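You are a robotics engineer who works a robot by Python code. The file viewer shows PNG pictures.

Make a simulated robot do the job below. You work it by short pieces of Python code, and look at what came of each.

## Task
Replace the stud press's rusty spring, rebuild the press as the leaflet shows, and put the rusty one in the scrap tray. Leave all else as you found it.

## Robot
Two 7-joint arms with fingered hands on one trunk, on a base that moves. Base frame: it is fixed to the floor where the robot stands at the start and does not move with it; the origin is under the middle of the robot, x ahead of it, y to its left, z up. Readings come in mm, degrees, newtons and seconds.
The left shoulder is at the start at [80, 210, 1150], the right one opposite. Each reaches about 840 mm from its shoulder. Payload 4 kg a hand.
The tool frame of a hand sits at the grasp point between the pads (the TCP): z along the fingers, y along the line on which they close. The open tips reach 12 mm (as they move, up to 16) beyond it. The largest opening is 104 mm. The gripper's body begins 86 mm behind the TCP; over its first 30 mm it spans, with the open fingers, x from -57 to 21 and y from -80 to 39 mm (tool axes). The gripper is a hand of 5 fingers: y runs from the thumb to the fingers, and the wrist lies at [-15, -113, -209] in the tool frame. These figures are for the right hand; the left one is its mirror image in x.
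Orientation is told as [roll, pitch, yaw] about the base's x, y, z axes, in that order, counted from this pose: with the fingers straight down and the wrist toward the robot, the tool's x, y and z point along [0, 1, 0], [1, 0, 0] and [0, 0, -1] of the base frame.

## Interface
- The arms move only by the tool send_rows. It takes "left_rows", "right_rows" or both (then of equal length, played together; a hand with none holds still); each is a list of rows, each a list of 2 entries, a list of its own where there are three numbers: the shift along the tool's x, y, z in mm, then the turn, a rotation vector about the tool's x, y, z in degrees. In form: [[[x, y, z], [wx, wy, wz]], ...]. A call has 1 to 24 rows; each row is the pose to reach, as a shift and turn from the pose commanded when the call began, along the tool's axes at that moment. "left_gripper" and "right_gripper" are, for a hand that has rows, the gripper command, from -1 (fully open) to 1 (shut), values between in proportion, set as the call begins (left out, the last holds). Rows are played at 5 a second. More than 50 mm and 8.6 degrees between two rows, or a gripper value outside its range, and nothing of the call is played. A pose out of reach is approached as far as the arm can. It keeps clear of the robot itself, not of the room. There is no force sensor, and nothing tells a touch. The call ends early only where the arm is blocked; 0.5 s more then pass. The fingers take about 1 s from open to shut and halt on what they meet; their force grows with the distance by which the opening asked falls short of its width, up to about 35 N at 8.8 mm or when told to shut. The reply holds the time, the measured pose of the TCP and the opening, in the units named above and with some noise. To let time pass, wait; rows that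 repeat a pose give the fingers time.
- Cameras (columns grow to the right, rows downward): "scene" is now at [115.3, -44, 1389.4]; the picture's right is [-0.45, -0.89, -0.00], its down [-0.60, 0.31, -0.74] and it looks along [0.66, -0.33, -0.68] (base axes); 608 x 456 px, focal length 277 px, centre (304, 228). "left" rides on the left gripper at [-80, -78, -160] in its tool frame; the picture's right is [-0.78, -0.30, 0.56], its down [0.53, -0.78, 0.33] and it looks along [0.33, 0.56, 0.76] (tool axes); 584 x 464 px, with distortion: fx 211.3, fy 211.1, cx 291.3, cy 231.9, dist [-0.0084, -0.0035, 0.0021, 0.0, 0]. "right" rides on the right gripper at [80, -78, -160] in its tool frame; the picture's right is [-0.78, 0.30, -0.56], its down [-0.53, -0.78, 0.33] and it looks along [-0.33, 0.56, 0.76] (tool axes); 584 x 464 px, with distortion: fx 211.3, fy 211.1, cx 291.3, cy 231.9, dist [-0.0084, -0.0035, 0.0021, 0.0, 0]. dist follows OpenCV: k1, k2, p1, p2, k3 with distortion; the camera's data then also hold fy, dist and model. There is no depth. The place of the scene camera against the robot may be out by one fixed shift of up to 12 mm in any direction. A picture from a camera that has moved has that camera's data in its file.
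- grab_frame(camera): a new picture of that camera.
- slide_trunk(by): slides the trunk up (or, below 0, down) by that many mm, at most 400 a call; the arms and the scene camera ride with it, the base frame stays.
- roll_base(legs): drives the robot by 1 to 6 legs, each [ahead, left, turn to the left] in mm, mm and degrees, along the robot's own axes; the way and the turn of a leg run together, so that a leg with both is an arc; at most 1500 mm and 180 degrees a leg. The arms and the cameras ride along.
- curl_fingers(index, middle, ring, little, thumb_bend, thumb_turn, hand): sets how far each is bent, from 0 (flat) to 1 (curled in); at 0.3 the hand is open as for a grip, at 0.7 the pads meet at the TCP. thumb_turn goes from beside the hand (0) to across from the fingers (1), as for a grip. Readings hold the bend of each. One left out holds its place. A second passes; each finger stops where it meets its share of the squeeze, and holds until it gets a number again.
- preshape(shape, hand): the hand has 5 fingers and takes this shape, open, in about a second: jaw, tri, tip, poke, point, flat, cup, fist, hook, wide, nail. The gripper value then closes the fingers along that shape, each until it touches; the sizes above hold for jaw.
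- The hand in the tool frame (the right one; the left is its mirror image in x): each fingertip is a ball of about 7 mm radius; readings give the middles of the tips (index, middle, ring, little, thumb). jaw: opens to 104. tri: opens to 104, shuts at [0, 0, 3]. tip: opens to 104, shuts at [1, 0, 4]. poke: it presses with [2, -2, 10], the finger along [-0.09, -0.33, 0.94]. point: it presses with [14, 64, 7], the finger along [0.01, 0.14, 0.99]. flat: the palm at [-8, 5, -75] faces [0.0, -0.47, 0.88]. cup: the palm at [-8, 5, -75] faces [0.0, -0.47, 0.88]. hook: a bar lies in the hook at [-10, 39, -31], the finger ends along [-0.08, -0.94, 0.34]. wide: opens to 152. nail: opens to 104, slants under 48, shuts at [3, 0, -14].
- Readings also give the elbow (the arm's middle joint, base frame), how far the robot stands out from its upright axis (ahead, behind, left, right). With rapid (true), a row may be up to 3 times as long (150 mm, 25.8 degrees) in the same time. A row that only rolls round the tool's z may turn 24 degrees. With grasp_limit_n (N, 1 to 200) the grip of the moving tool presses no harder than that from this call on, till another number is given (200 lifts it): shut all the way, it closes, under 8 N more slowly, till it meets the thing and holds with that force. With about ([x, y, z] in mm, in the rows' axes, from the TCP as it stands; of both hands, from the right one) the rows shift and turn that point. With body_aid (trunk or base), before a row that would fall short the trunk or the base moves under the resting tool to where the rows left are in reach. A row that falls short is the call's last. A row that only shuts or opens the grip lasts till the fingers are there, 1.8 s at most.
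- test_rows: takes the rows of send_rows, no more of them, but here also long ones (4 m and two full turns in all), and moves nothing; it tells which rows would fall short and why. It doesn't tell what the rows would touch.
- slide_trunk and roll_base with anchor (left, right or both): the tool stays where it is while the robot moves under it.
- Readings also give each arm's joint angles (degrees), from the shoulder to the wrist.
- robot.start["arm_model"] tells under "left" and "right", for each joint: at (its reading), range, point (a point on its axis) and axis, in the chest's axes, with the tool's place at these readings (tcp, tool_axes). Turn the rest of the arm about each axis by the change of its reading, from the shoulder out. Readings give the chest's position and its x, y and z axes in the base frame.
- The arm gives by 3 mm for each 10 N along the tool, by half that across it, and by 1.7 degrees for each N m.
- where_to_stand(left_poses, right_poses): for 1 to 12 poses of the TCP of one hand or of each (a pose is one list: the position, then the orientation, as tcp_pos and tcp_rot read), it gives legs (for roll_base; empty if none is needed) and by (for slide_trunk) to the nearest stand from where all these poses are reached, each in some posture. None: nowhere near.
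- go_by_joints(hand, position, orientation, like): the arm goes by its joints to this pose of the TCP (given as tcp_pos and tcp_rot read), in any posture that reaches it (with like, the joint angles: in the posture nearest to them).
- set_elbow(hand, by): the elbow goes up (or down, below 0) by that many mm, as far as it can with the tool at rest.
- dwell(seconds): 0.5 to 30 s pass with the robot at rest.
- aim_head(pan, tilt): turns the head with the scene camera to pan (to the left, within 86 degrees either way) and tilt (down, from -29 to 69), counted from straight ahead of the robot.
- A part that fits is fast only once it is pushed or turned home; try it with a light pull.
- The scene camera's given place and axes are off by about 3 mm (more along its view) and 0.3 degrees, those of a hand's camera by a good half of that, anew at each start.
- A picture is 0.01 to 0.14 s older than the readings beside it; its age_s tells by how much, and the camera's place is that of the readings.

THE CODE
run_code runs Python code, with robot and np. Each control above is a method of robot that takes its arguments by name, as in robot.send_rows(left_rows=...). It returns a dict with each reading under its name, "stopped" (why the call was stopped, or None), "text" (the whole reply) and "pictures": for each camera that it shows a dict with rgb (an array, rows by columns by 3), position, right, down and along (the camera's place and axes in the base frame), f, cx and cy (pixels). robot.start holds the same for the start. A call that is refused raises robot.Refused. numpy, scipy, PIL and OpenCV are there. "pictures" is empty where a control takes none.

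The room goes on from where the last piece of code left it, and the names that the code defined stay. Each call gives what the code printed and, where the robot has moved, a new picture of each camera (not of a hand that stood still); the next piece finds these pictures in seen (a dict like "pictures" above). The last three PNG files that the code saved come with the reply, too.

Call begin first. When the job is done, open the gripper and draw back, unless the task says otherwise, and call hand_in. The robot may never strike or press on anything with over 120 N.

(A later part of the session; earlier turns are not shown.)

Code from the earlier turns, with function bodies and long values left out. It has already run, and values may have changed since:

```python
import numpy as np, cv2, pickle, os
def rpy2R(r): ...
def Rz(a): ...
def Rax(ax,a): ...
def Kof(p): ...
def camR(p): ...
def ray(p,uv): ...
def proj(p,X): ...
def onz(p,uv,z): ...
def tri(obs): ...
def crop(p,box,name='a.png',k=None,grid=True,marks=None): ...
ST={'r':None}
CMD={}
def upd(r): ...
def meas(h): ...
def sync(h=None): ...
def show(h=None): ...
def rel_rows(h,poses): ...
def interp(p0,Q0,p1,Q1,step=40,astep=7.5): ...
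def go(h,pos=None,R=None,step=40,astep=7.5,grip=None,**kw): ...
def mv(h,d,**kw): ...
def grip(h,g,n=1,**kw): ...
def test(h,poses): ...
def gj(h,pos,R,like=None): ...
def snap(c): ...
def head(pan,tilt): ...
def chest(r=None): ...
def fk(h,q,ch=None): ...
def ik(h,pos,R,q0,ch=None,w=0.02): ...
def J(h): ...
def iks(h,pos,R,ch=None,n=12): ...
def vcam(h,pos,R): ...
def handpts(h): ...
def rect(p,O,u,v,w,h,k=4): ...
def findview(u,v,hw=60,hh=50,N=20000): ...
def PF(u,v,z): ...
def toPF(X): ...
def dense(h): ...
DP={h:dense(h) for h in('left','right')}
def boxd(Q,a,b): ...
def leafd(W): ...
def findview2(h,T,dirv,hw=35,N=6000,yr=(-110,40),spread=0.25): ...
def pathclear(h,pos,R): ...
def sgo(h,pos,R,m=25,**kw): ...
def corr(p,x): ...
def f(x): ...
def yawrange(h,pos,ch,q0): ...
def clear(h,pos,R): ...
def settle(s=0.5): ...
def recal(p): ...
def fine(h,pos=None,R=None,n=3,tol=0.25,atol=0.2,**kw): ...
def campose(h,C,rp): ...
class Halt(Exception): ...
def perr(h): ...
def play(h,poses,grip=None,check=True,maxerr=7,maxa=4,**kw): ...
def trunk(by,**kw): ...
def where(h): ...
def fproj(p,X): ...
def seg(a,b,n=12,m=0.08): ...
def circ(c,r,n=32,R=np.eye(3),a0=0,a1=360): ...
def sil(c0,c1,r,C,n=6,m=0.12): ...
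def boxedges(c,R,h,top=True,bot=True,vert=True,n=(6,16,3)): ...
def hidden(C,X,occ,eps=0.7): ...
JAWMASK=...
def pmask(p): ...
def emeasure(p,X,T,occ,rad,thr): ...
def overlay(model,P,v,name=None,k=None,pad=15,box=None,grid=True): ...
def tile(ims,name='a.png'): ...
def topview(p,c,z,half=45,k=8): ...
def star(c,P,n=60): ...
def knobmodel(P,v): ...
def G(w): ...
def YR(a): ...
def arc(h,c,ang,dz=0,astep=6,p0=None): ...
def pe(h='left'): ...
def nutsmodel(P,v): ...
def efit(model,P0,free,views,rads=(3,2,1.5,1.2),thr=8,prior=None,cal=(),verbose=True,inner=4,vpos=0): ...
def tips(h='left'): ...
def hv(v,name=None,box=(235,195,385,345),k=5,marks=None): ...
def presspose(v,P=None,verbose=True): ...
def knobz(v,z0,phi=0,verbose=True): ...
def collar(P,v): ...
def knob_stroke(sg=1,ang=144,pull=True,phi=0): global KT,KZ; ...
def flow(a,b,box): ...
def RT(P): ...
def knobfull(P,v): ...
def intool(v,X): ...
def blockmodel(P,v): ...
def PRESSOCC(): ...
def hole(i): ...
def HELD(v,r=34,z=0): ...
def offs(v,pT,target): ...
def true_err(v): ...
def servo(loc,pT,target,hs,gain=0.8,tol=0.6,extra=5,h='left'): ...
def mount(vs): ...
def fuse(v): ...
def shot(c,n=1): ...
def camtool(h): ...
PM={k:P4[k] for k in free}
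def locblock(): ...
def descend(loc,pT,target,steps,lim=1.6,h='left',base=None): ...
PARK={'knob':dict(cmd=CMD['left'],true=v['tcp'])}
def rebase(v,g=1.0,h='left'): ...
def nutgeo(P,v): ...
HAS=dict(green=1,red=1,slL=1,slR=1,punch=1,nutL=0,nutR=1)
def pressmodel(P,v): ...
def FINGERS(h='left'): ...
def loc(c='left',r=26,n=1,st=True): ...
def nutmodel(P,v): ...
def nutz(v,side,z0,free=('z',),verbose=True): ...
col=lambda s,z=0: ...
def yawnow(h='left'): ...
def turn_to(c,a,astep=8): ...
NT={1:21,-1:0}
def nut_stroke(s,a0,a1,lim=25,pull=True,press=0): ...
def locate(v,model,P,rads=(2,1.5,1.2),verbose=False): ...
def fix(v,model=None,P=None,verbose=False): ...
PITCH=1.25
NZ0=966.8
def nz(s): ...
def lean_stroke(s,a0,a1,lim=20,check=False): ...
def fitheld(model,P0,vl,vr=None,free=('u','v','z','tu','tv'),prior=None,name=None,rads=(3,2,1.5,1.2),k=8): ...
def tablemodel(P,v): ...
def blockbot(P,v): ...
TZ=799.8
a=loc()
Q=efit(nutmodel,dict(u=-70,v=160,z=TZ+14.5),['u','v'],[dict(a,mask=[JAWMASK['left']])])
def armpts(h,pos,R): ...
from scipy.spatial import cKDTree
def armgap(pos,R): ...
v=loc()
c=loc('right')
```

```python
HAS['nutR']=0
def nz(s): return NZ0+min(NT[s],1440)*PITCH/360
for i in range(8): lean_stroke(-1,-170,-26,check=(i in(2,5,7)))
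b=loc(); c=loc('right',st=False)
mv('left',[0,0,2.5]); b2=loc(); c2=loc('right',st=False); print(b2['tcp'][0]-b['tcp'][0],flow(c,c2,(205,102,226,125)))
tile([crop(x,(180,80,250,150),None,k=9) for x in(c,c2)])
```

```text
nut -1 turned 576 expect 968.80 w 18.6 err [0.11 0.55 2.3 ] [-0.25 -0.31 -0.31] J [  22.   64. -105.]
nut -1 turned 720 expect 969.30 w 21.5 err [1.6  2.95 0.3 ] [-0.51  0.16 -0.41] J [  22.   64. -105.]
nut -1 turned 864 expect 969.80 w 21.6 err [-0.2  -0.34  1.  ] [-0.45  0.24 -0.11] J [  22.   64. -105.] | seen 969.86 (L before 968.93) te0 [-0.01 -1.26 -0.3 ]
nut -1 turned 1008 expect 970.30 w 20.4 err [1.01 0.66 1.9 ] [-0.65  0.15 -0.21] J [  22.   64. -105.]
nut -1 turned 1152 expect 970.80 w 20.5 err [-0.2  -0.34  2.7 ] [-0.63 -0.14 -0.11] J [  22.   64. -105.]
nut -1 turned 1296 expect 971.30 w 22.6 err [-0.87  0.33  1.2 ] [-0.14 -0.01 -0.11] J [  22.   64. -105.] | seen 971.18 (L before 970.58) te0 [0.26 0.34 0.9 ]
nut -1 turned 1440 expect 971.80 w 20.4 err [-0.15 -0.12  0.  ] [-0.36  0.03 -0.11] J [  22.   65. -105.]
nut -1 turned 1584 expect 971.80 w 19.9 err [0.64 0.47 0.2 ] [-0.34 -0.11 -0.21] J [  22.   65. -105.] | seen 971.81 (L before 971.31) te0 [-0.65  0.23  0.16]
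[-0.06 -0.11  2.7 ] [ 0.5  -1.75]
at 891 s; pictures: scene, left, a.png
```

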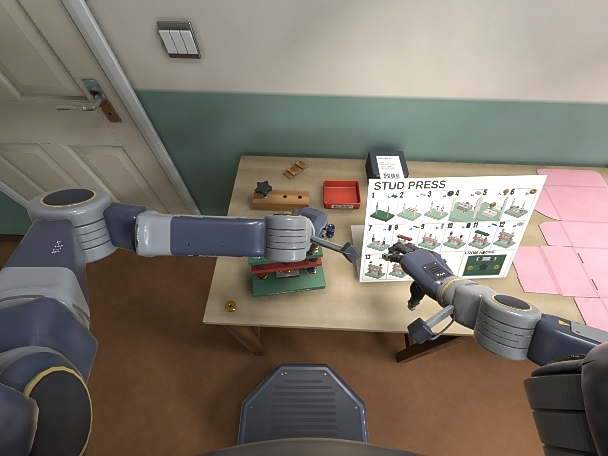

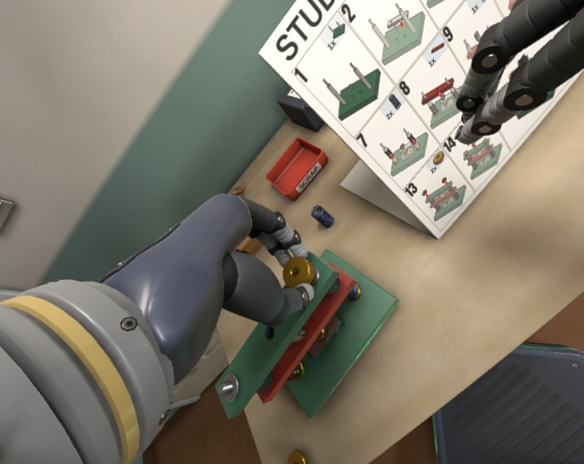

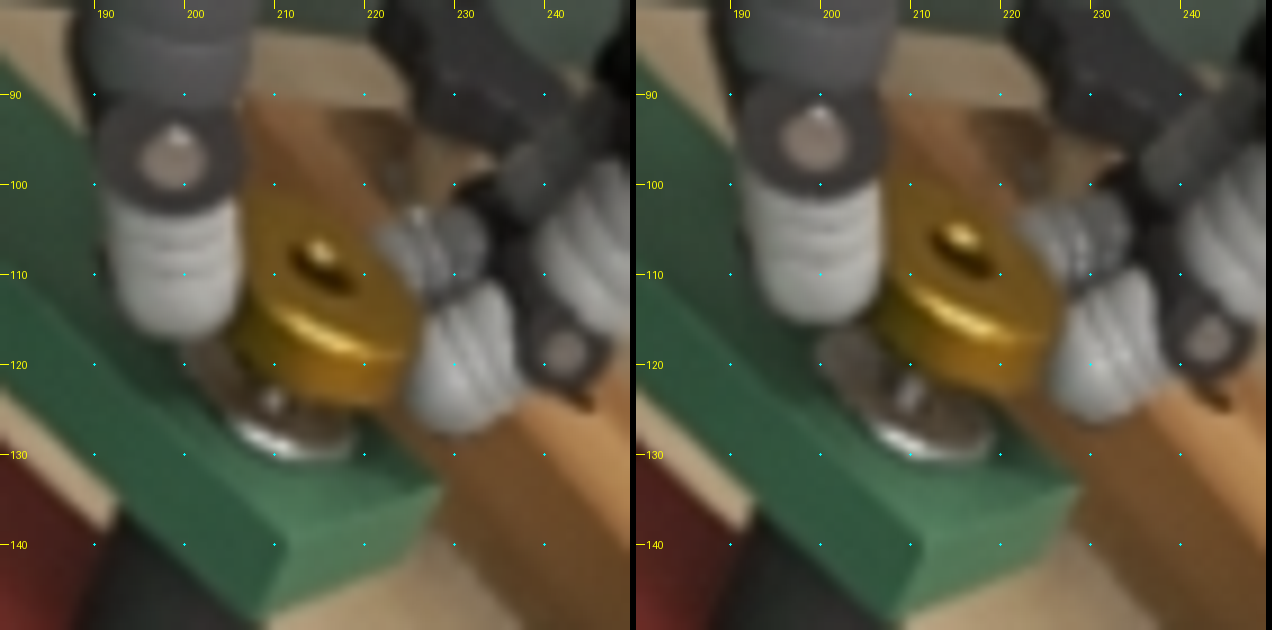

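```python
mv('left',[0,0,14],step=2); mv('left',[0,0,10],step=5); turn_to(col(-1),-60); b2=loc(); c2=loc('right',st=False)
u0=toPF(b2['tcp'][0]); NF=fitheld(nutmodel,dict(u=u0[0],v=u0[1],z=u0[2],tu=0,tv=0),b2,c2,name='a.png')
nutT=intool(b2,PF(NF['u'],NF['v'],NF['z'])); print(nutT); nutT=nutT+[0,0,14.5]
def setdown(pT,u,v,R,name,zt=None,via=1010,first=12,w=46,lift=30,r=26):
    zt=TZ if zt is None else zt; tgt=PF(u,v,zt); p=tgt-R@pT
    go('left',[p[0],p[1],via],R); go('left',p+[0,0,50]); go('left',p+[0,0,first],step=15); L=lambda:loc(r=r)
    a=L(); rebase(a,0.7); go('left',p+[0,0,3.5],step=4); es=[]
    for i in range(7):
        a=L(); e=offs(a,pT,tgt); te=true_err(a); es.append(te[2]); print('  down',e,'te',te)
        if e[2]<0.3 and (te[2]>es[0]+0.8 or e[2]<-0.6) or te[2]>es[0]+2.3: break
        mv('left',[0,0,-min(1.5,max(1,e[2]+.3))])
    if te[2]>es[0]+1.5: mv('left',[0,0,1.0])
    PARK[name]=dict(cmd=CMD['left'],true=a['tcp'],pT=pT,tgt=tgt); grip('left',G(w),n=2); mv('left',[0,0,lift],step=10); return L()
mv('left',[0,0,15]); a=setdown(nutT,-22,165,YR(-90),'nutR')
Q=efit(nutmodel,dict(u=-22,v=165,z=TZ+14.5),['u','v'],[dict(a,mask=[JAWMASK['left']])]); PARK['nutR']['pos']=Q; overlay(nutmodel,Q,a,'b.png',k=6,pad=50)
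```

```text
n [51, 63] mad 0.24 u=1.07(0.13) v=-69.54(0.09) z=997.63(0.12) tu=2.63(0.62) tv=-0.49(0.46)
[ 0.11  0.33 -0.07]
  down [0.65 0.65 3.97] te [0.6  0.64 0.47]
  down [ 0.92 -0.29  1.92] te [ 0.88 -0.3  -0.08]
  down [ 0.79 -0.25  0.92] te [ 0.74 -0.25  0.42]
  down [ 0.53 -0.15 -0.07] te [ 0.48 -0.15  0.65]
  down [ 0.47  0.9  -0.76] te [0.42 0.9  0.96]
n [67] mad 0.19 u=-21.02(0.09) v=166.97(0.09)
at 910 s; pictures: scene, left, a.png, b.png
```

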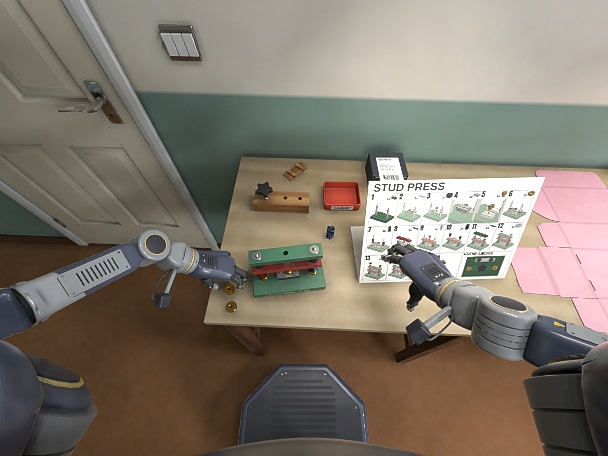

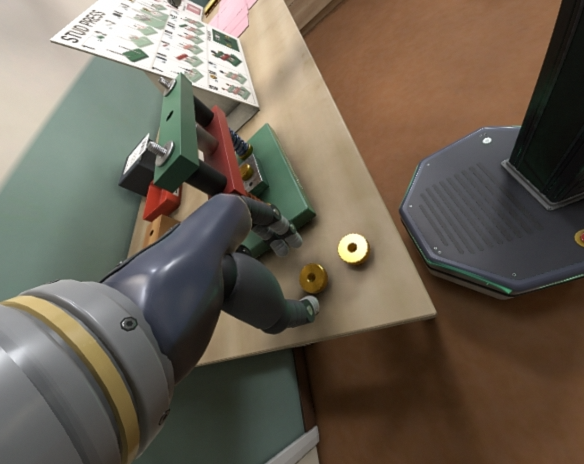

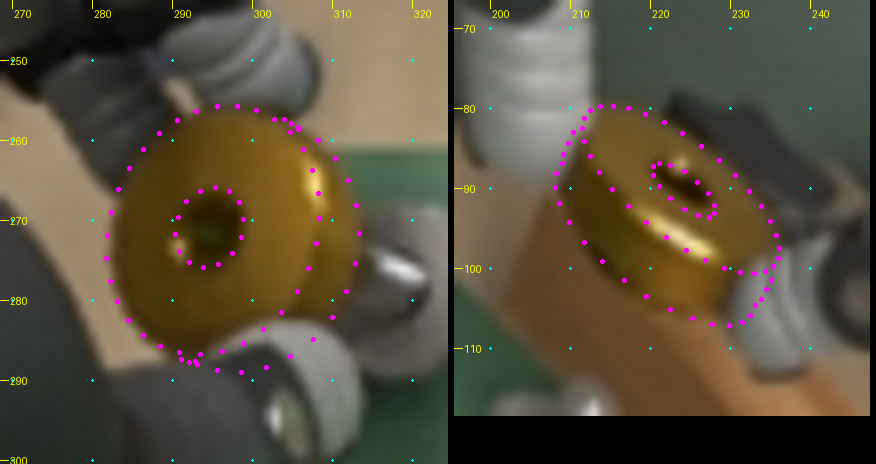

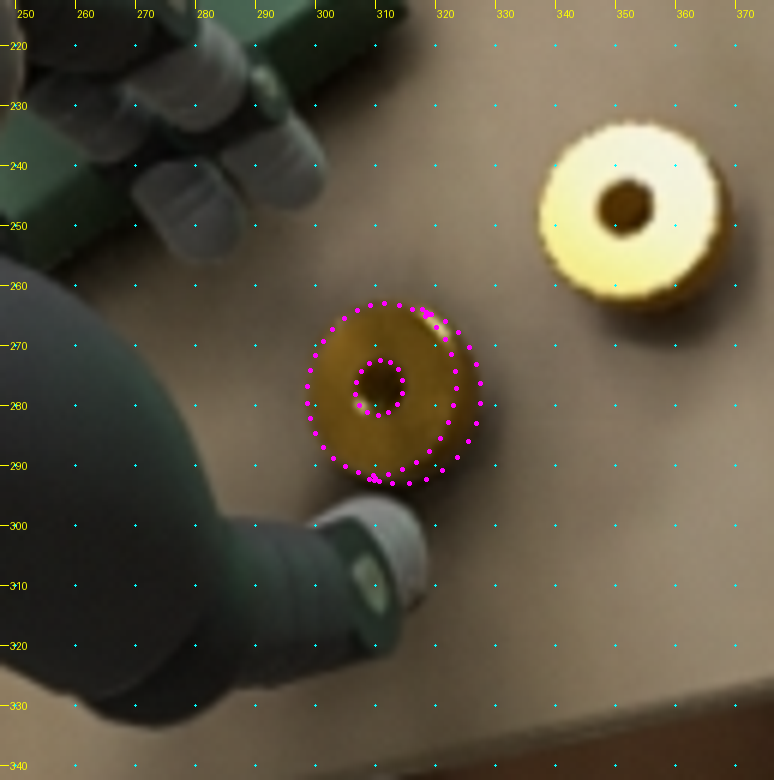

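```python
go('left',PF(-22,165,1000)); r=upd(robot.preshape(shape='nail',hand='left'))
R=YR(-48); go('left',col(1,985),R,grip=G(34)); v=loc(n=2); rebase(v); c=loc('right',st=False,n=2); where('left'); print(tips())
def washmodel(P,v):
    R=RT(P); c=PF(P['u'],P['v'],P['z']); ax=R[:,2]
    return [circ(c,P['r'],32,R),circ(c-P['t']*ax,P['r'],32,R),circ(c,P['h'],14,R)],[('cyl',c,-P['t'],0,P['r'],R)]+v.get('occ2',[])
def studmodel(P,v):
    c=PF(P['u'],P['v'],P['z']); return [circ(c,P['r'],14),sil(c-[0,0,11],c,P['r'],v['position'])],[('cyl',c,-12,0,P['r'])]
v['occ2']=c['occ2']=[('cyl',col(1),950,964,4)]
WM=efit(washmodel,dict(u=0,v=70,z=952.3,r=11.5,t=2.3,h=4.5),['u','v','z','r'],[v,c],rads=(2,1.5,1.2))
SM=efit(studmodel,dict(u=0,v=70,z=964,r=4),['u','v','z','r'],[v,c],rads=(2,1.5,1.2))
tile([overlay(washmodel,WM,x,k=8,pad=28) for x in(v,c)],'a.png')
```

```text
left PF [ -0.51  69.21 985.  ] rpy [  0.   -0.2 -61.5] w 35.0 err [ 0.17  0.66 -0.22] [-0.15 -0.13 -0.41] J [  60.   73. -114.  116.   45.  -43.   31.] elb [-154.  446. 1252.] chz 1331.7
[[ -2.1  24.  -14.1]
 [  9.4  -3.8 -46.5]
 [ 24.2  -6.7 -56.3]
 [ 36.4  -7.8 -62.4]
 [ -1.8 -24.6 -14.5]]
n [1, 49] mad 0.11 u=2.91(0.60) v=73.47(0.70) z=950.50(0.45) r=12.05(0.15)
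n [0, 20] mad 0.15 u=-0.08(12.30) v=69.29(13.53) z=962.71(8.09) r=4.22(0.26)
at 915 s; pictures: scene, left, a.png
```

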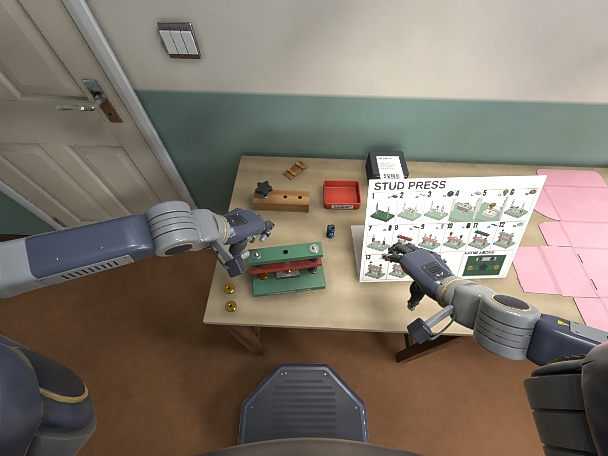

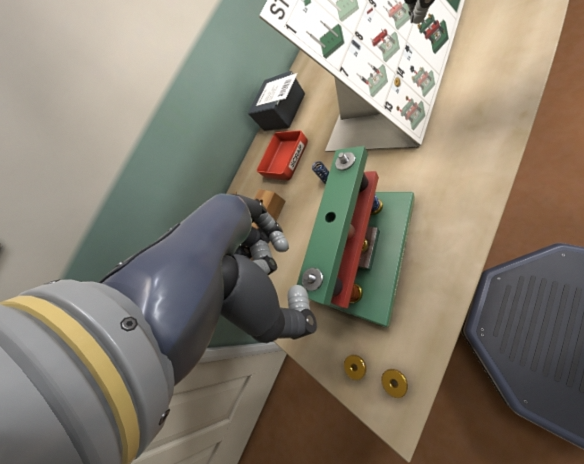

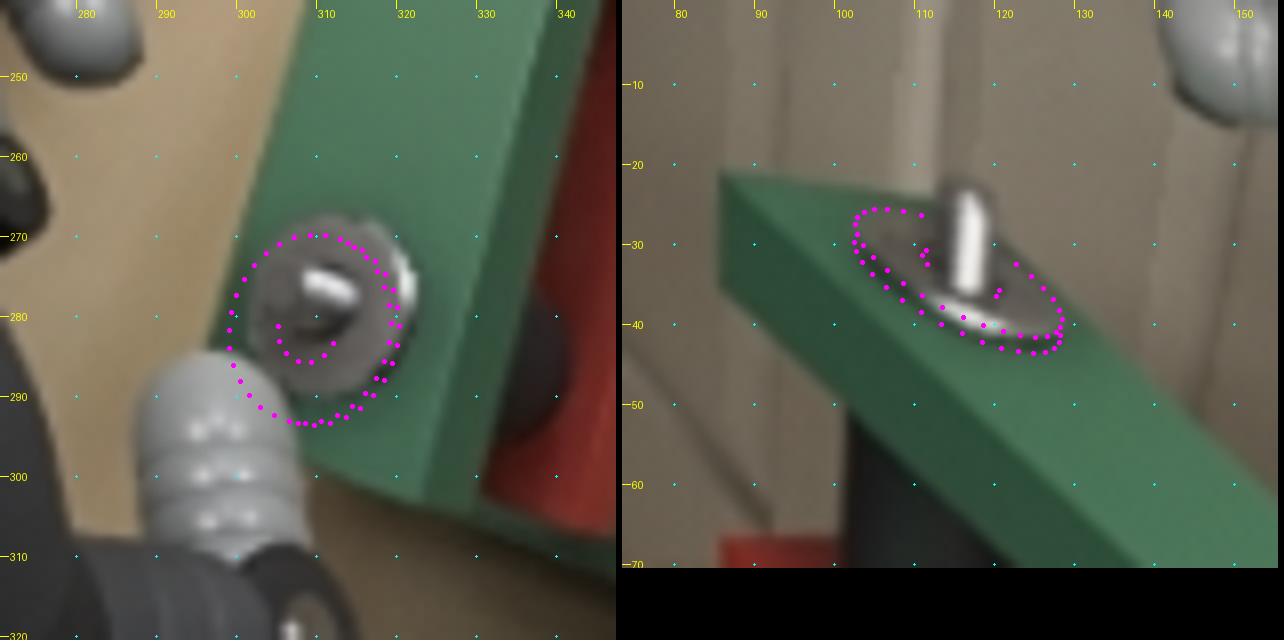

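```python
v['mask']=[JAWMASK['left'],[(286,283),(305,283),(312,330),(285,330)]]
WM=efit(washmodel,dict(u=0,v=70,z=952.3,r=11.5,t=2.3,h=4.5),['u','v','z','r'],[v,c],rads=(2,1.5,1.2))
SM=efit(studmodel,dict(u=0,v=70,z=964,r=4),['u','v','z','r'],[v,c],rads=(2,1.5,1.2))
nailT=np.array([-2.2,-0.2,-7.])
go('left',col(1,955)-R@nailT,step=8); v=loc(n=2); print(true_err(v)); rebase(v,.7); c=loc('right',st=False,n=2)
tile([hv(v,box=(255,220,345,320),k=7),crop(c,(75,0,165,70),None,k=8)])
```

```text
n [55, 52] mad 0.20 u=-0.07(0.12) v=69.99(0.10) z=952.60(0.12) r=11.67(0.07)
n [24, 20] mad 0.20 u=0.44(0.22) v=70.16(0.14) z=963.98(0.28) r=3.76(0.11)
[-0.    0.55  0.83]
at 917 s; pictures: scene, left, a.png
```

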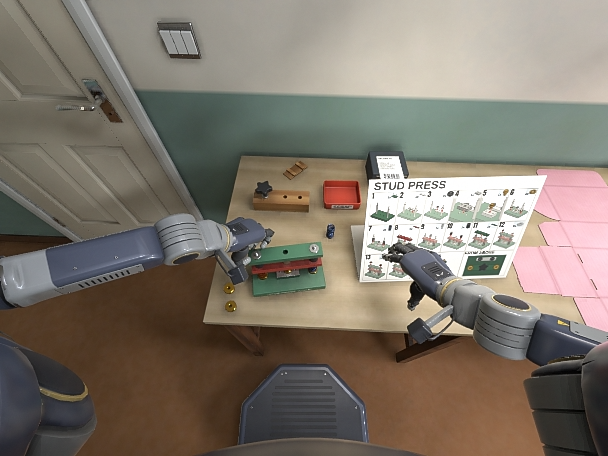

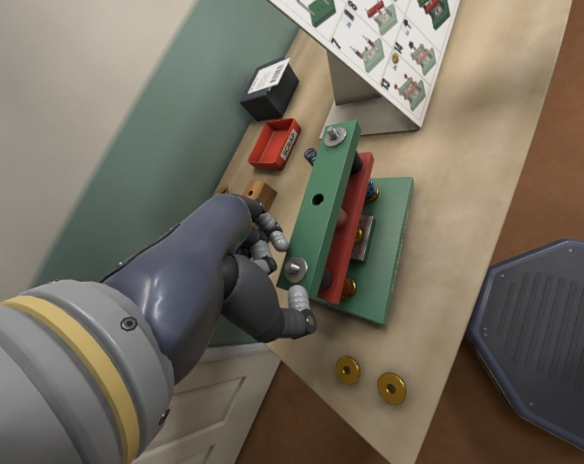

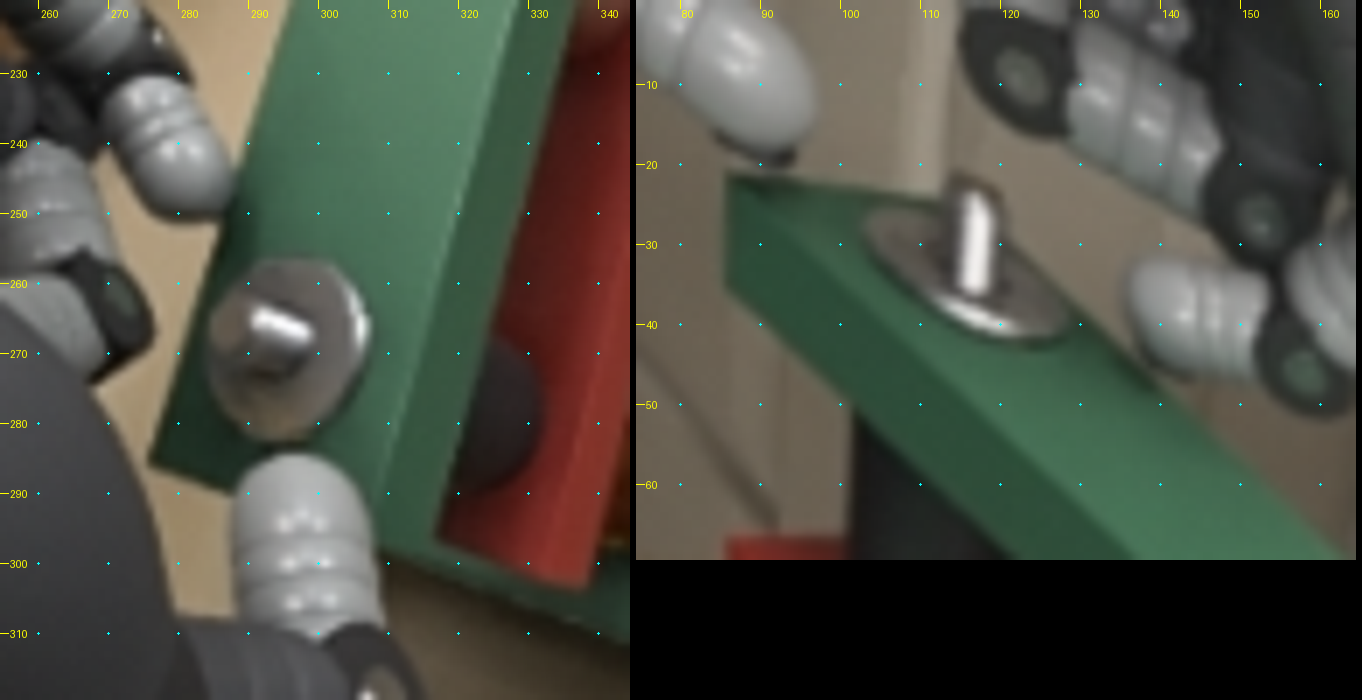

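```python
grip('left',G(30),n=2)
for i in range(7):
    mv('left',[0,0,-1.5 if i<3 else -1]); v=loc(); te=true_err(v); t=tips()[[0,4]]; print('cmd z %.1f true %.1f'%(CMD['left'][0][2],v['tcp'][0][2]),te,t.ravel())
    if te[2]>1.3: break
c=loc('right',st=False,n=2)
tile([hv(v,box=(255,220,345,320),k=7),crop(c,(75,0,165,70),None,k=8)])
```

```text
cmd z 947.1 true 946.5 [ 0.29  0.83 -0.61] [ -1.9  21.8 -14.3  -1.7 -23.5 -14.6]
cmd z 945.6 true 944.9 [ 0.41  0.44 -0.7 ] [ -1.9  21.8 -14.3  -1.7 -23.5 -14.6]
cmd z 944.1 true 944.4 [0.44 0.25 0.31] [ -1.9  21.8 -14.3  -1.7 -23.5 -14.6]
cmd z 943.1 true 944.6 [0.   0.63 1.56] [ -1.9  21.8 -14.3  -1.7 -23.5 -14.6]
at 922 s; pictures: scene, left, a.png
```

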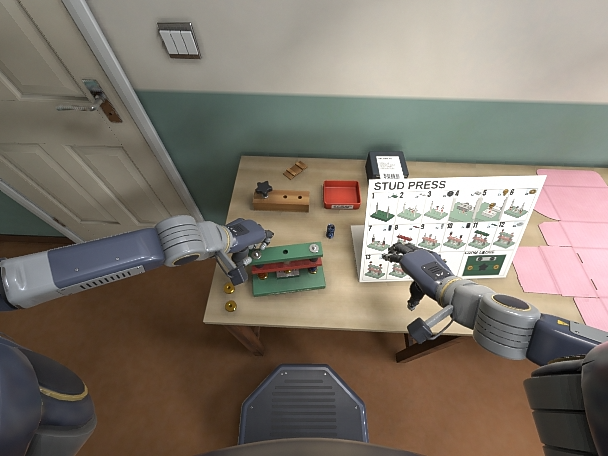

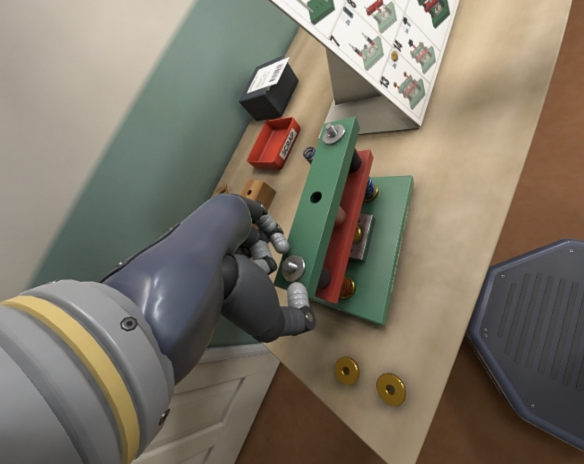

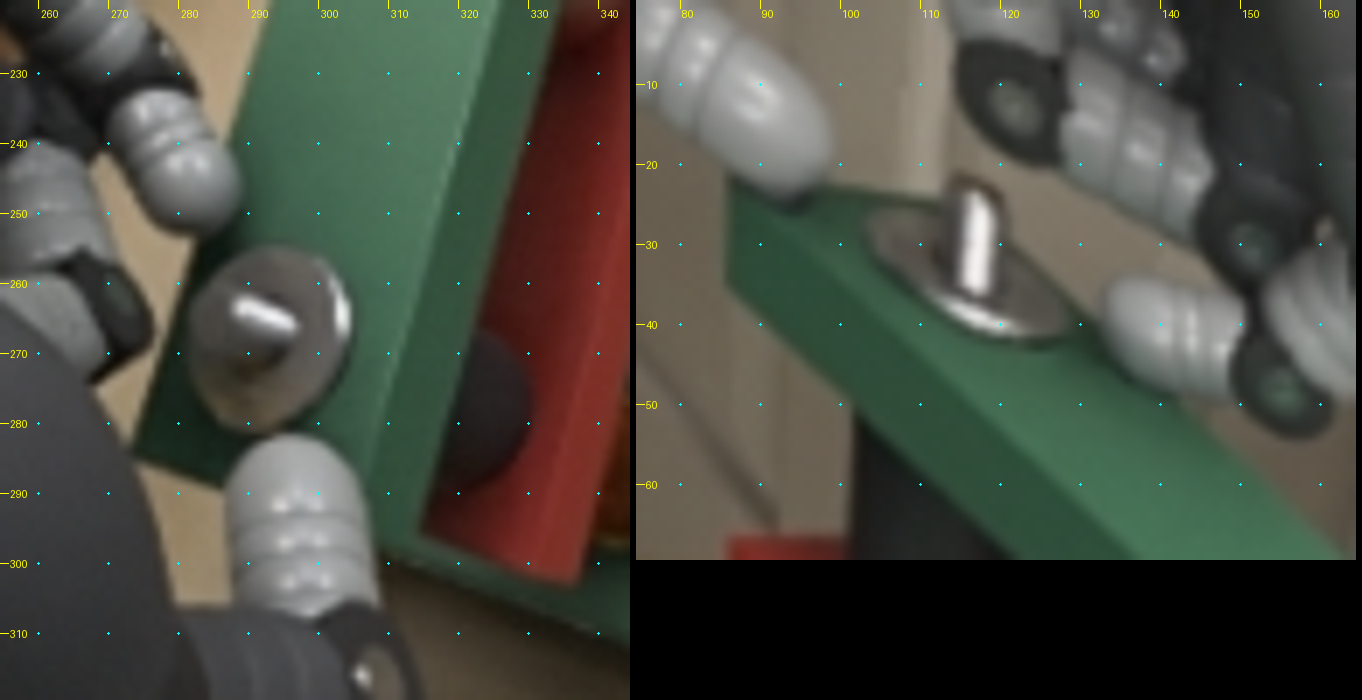

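```python
grip('left',1,n=2,grasp_limit_n=5); v=loc(); where('left'); print(tips()[[0,4]]); c=loc('right',st=False,n=2)
mv('left',[0,0,6],step=3); v2=loc(); where('left'); print(tips()[[0,4]]); c2=loc('right',st=False,n=2)
tile([hv(v,box=(255,220,345,320),k=7),crop(c,(75,0,165,70),None,k=8)],'a.png');tile([hv(v2,box=(255,220,345,320),k=7),crop(c2,(75,0,165,70),None,k=8)],'b.png')
```

```text
left PF [  3.63  73.05 944.8 ] rpy [  0.   -0.3 -61.6] w 19.1 err [1.86 1.34 1.72] [-0.22 -0.2  -0.51] J [  61.   68. -119.  110.   40.  -39.   29.] elb [-161.  446. 1230.] chz 1331.9
[[ -2.7  16.5 -13.4]
 [ -2.7 -17.8 -14.3]]
left PF [  2.75  72.44 949.7 ] rpy [  0.   -0.3 -61.5] w 17.0 err [0.98 0.72 0.62] [-0.22 -0.2  -0.41] J [  61.   69. -118.  111.   41.  -40.   29.] elb [-161.  447. 1230.] chz 1332.1
[[ -3.   15.7 -12.9]
 [ -2.8 -16.5 -14.5]]
at 924 s; pictures: scene, left, a.png, b.png
```

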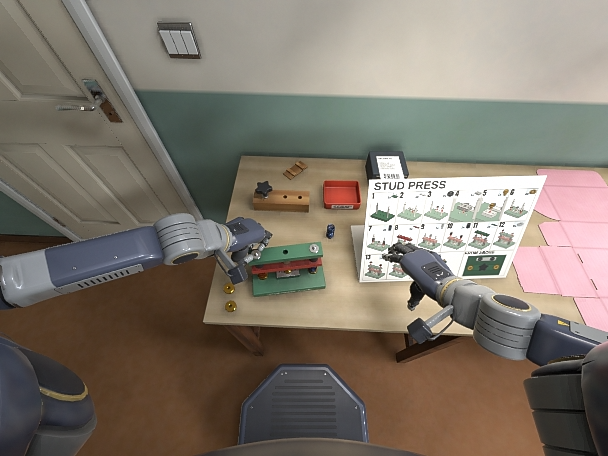

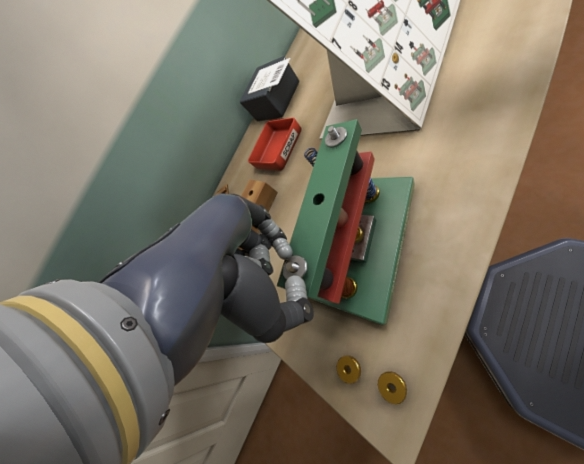

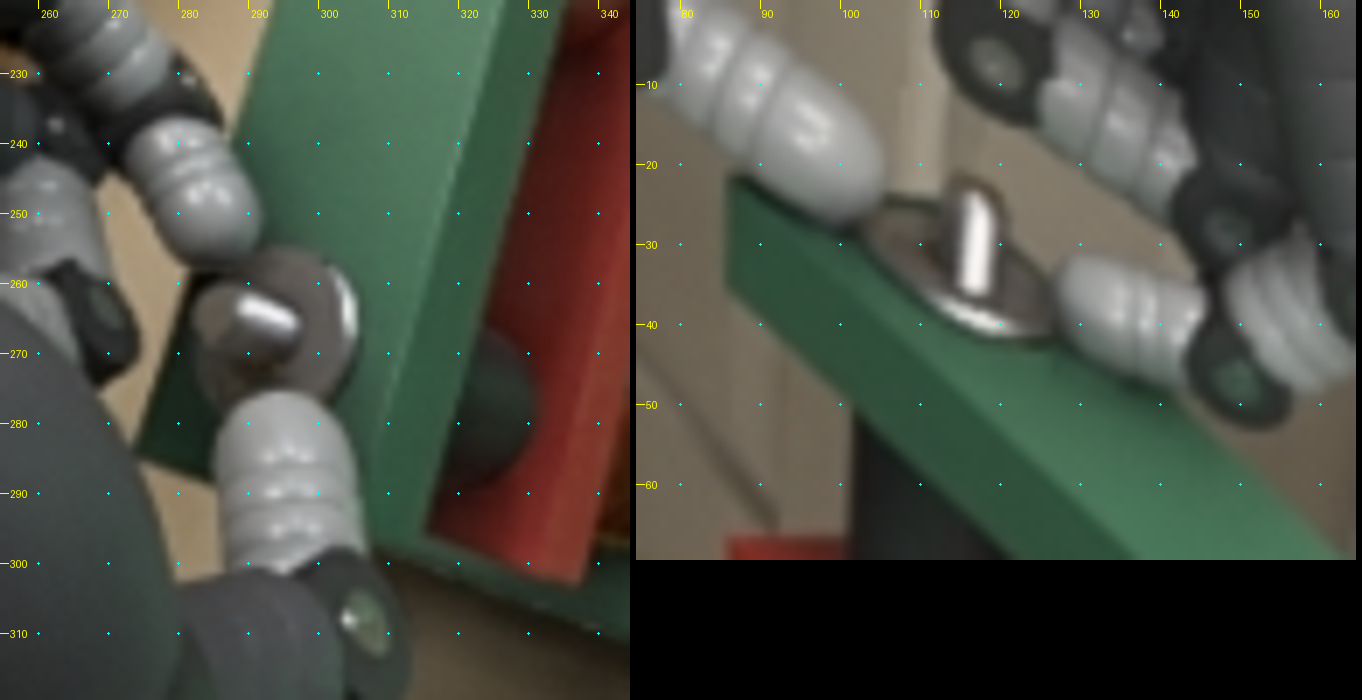

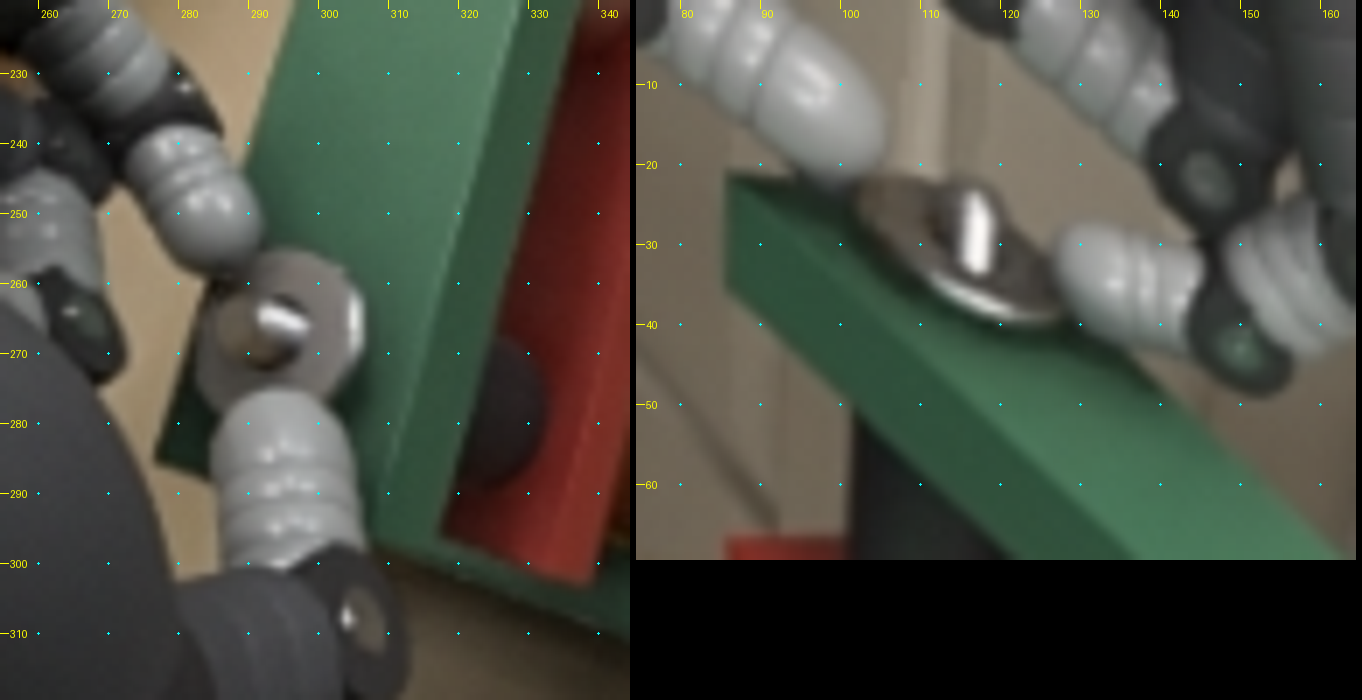

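```python
settle(2); v1=loc(); print(ST['r']['left_grip_width'],flow(v2,v1,(284,254,308,276)))
mv('left',[0,0,14],step=3); v2=loc(n=2); where('left'); print(tips()[[0,4]]); c2=loc('right',st=False,n=2)
NTHUMB=np.array([(283,281),(290,274),(300,274),(307,283),(315,310),(300,330),(270,330),(280,300)])
def fitwash(vl,vr=None,name=None,z0=-8.,prior=None):
    u0=toPF(vl['tcp'][0]+vl['tcp'][1]@[-2.4,-0.3,z0]); vs=[dict(vl,mask=[JAWMASK['left'],NTHUMB],occ2=[])]+([dict(vr,occ2=[])] if vr is not None else [])
    Q=efit(washmodel,dict(WM,u=u0[0],v=u0[1],z=u0[2],tu=0,tv=0,r=11.8,t=2.4,h=4.5),['u','v','z','tu','tv'],vs,rads=(2.5,2,1.5,1.2),prior=prior or dict(tu=6,tv=6,z=2))
    if name: tile([overlay(washmodel,Q,x,k=10,pad=14) for x in vs],name)
    top=intool(vl,PF(Q['u'],Q['v'],Q['z'])); print('washer top in tool',top); return Q,top
WF,wT=fitwash(v2,c2,'a.png')
```

```text
17.7 [-0.5   0.25]
left PF [  1.04  73.17 963.6 ] rpy [  0.   -0.3 -61.5] w 17.6 err [-0.73  1.46  0.52] [-0.22 -0.2  -0.41] J [  61.   70. -116.  113.   43.  -41.   29.] elb [-161.  446. 1238.] chz 1332.1
[[ -2.9  16.1 -13.7]
 [ -2.1 -16.3 -14.9]]
n [49, 60] mad 0.26 u=-1.59(0.10) v=71.00(0.09) z=970.85(0.09) tu=-3.53(0.54) tv=0.03(0.51)
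washer top in tool [-3.53 -0.39 -7.74]
at 929 s; pictures: scene, left, a.png
```

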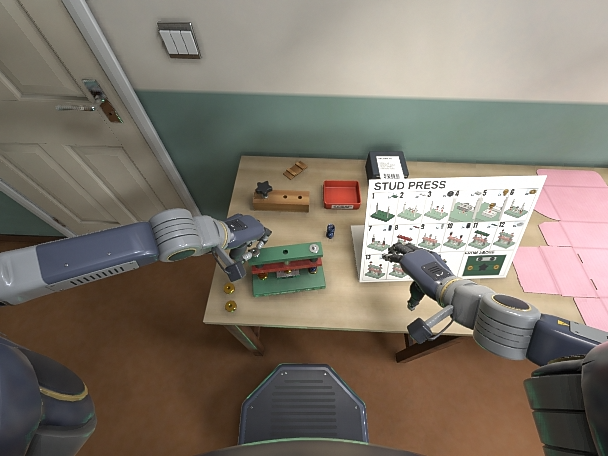

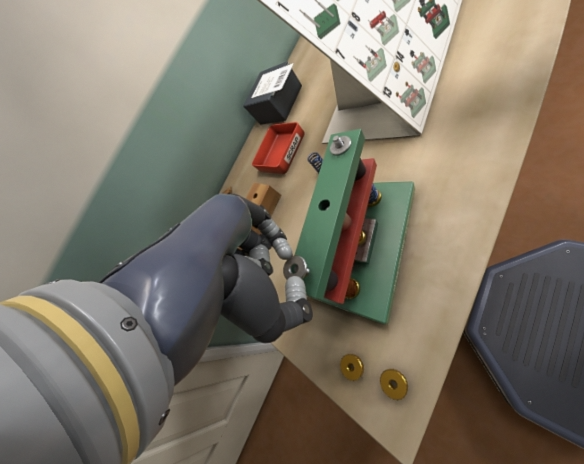

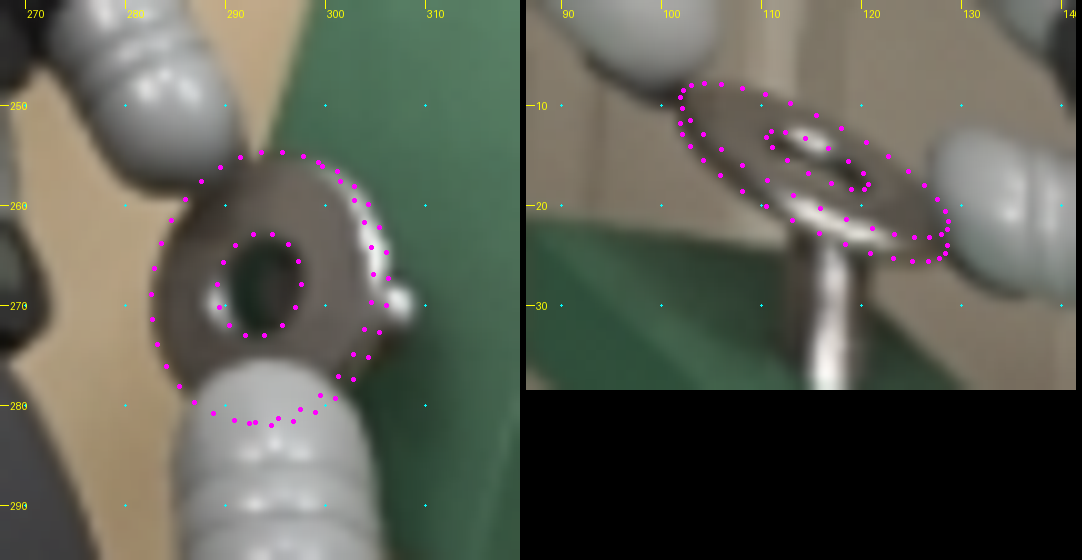

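```python
mv('left',[0,0,30],step=10); go('left',PF(20,160,995),step=25)
a=setdown(wT+[0,0,2.4],26,165,YR(-90),'washL',via=990,w=32,lift=25)
Q=efit(washmodel,dict(WM,u=26,v=165,z=TZ+2.5,r=11.8),['u','v'],[dict(a,mask=[JAWMASK['left'],NTHUMB])]); PARK['washL']['pos']=Q; overlay(washmodel,Q,a,'b.png',k=6,pad=50)
```

```text
down [1.12 0.35 3.57] te [1.12 0.33 0.07]
  down [0.73 0.29 1.08] te [ 0.73  0.27 -0.91]
  down [0.23 0.2  0.25] te [ 0.23  0.18 -0.37]
  down [ 0.39  0.61 -0.19] te [0.39 0.58 0.2 ]
  down [ 0.71  0.45 -0.82] te [0.72 0.41 0.57]
n [47] mad 0.20 u=26.04(0.10) v=165.58(0.11)
at 945 s; pictures: scene, left, b.png
```

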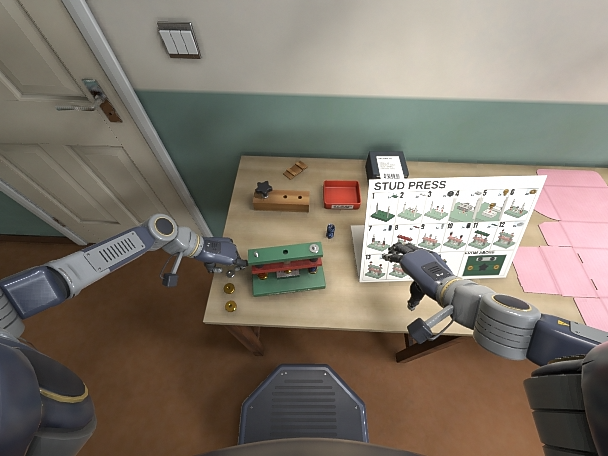

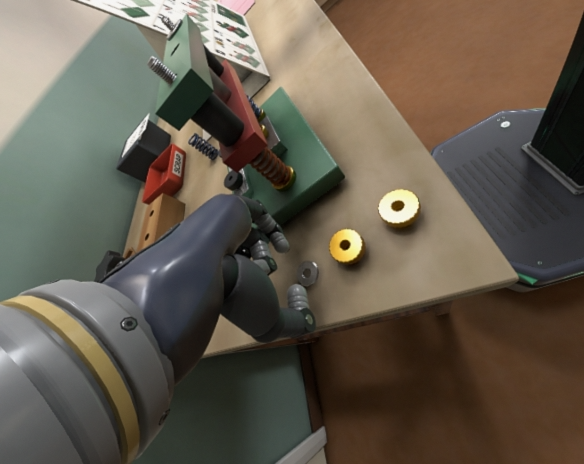

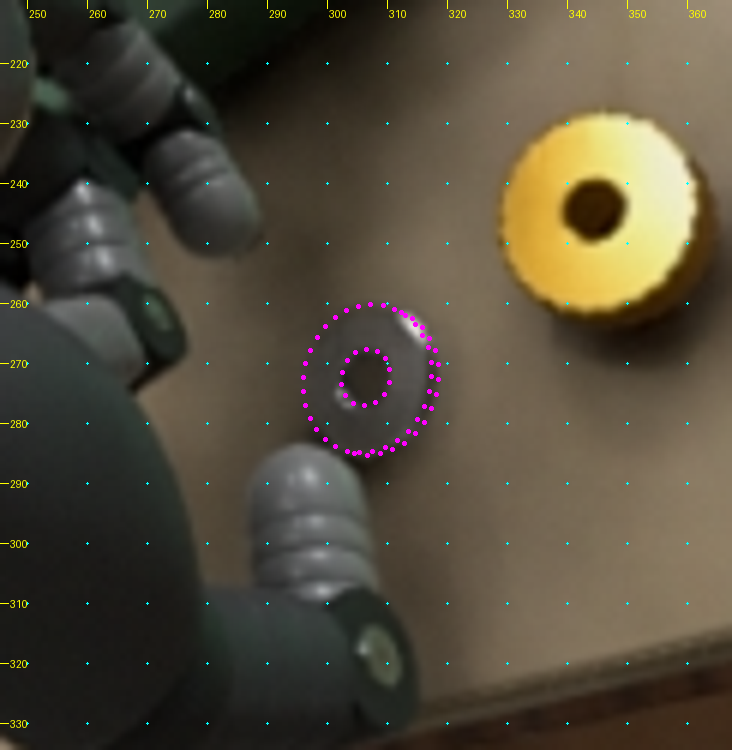

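```python
nailT=np.array([-2.7,-0.5,-5.4])
def nailpick(X,R,w=31):
    # X: point on the surface under the washer's middle
    p=X-R@nailT; go('left',p+[0,0,25],R,grip=G(w)); v=loc(); rebase(v,.7); go('left',p+[0,0,4],step=7); v=loc(); rebase(v,.6); go('left',p+[0,0,1],step=3)
    for i in range(6):
        v=loc(); te=true_err(v); print('  nails',offs(v,nailT,X),te)
        if te[2]>1.2 and offs(v,nailT,X)[2]<0.8: break
        mv('left',[0,0,-1.1])
    grip('left',1,n=2,grasp_limit_n=5); settle(); print('w',ST['r']['left_grip_width'],tips()[[0,4]].ravel())
    mv('left',[0,0,6],step=3); v=loc(); print('w',ST['r']['left_grip_width'],tips()[[0,4]].ravel()); return v
go('left',PF(26,165,995)); R=YR(-48); go('left',col(-1,995),R)
v=nailpick(col(-1,950),R); c=loc('right',st=False)
tile([hv(v,box=(255,220,345,320),k=7),crop(c,(175,85,250,150),None,k=9)],'a.png')
```

```text
nails [-0.48  0.36  0.54] [-0.45  0.35 -0.46]
  nails [-0.4   0.85 -0.31] [-0.38  0.83 -0.2 ]
  nails [ 0.62  0.11 -0.21] [0.65 0.09 0.99]
  nails [ 0.13  0.27 -0.12] [0.17 0.25 2.18]
w 18.1 [ -2.6  16.7 -14.4  -1.9 -18.3 -15. ]
w 17.1 [ -2.2  16.7 -12.5  -1.9 -18.3 -15. ]
at 959 s; pictures: scene, left, a.png
```

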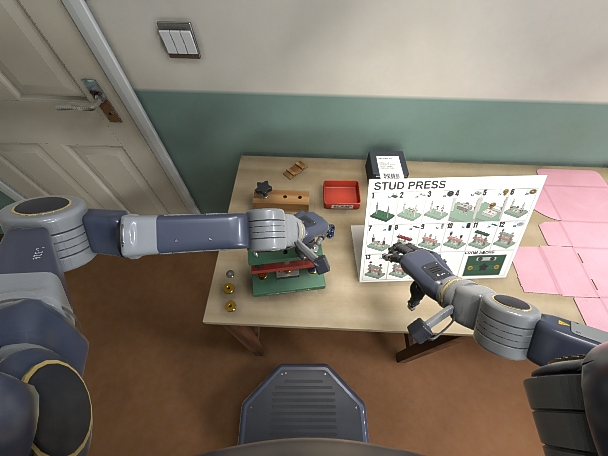

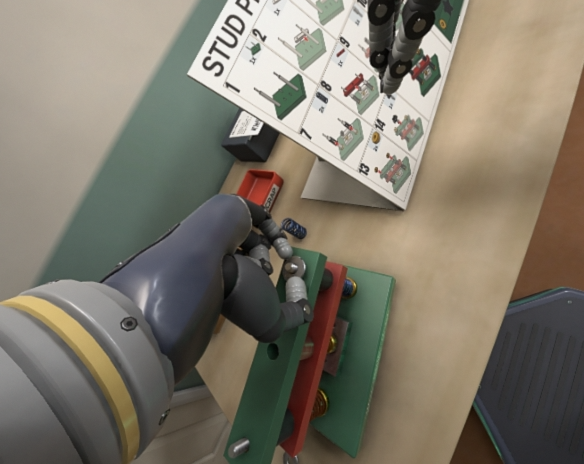

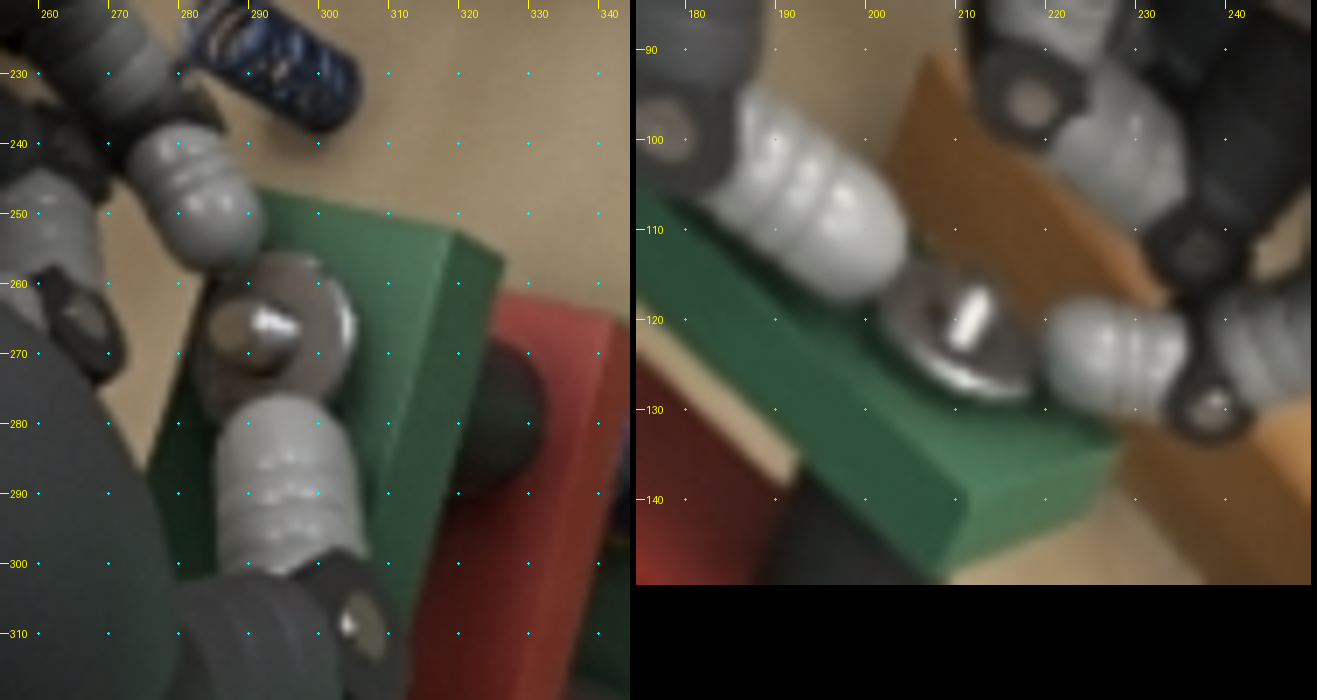

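```python
mv('left',[0,0,15],step=3); v2=loc(n=2); c2=loc('right',st=False,n=2); WF,wT=fitwash(v2,c2,'a.png')
if abs(WF['tu'])>12 or abs(WF['tv'])>12 or WF['mad']>0.4: raise Halt('look')
mv('left',[0,0,30],step=10); go('left',PF(60,155,995),step=25)
a=setdown(wT+[0,0,2.4],68,160,YR(-90),'washR',via=990,w=32,lift=25)
Q=efit(washmodel,dict(WM,u=68,v=160,z=TZ+2.5,r=11.8),['u','v'],[dict(a,mask=[JAWMASK['left'],NTHUMB])]); PARK['washR']['pos']=Q; overlay(washmodel,Q,a,'b.png',k=6,pad=50)
```

```text
n [45, 54] mad 0.24 u=0.06(0.17) v=-69.51(0.09) z=972.02(0.18) tu=0.40(0.93) tv=4.49(0.64)
washer top in tool [-2.85 -0.61 -8.56]
fix [-0.08  0.21  0.53] [0.05 0.17 0.06] mad 0.33
  down [-0.59  0.66  3.54] te [-0.58  0.64  0.04]
fix [-0.03  0.14  1.53] [0.05 0.16 0.05] mad 0.33
  down [-0.8   0.35  1.74] te [-0.8   0.34 -0.26]
fix [-0.96  0.91  0.5 ] [0.05 0.17 0.06] mad 0.34
  down [-0.82  0.27  1.06] te [-0.81  0.24  0.57]
  down [-1.05 -0.24  0.31] te [-1.05 -0.27  1.17]
fix [-0.06  0.79  1.36] [0.05 0.17 0.06] mad 0.34
  down [-0.52 -0.26  0.08] te [-0.52 -0.29  1.94]
n [49] mad 0.24 u=67.07(0.10) v=159.56(0.10)
at 980 s; pictures: scene, left, a.png, b.png
```

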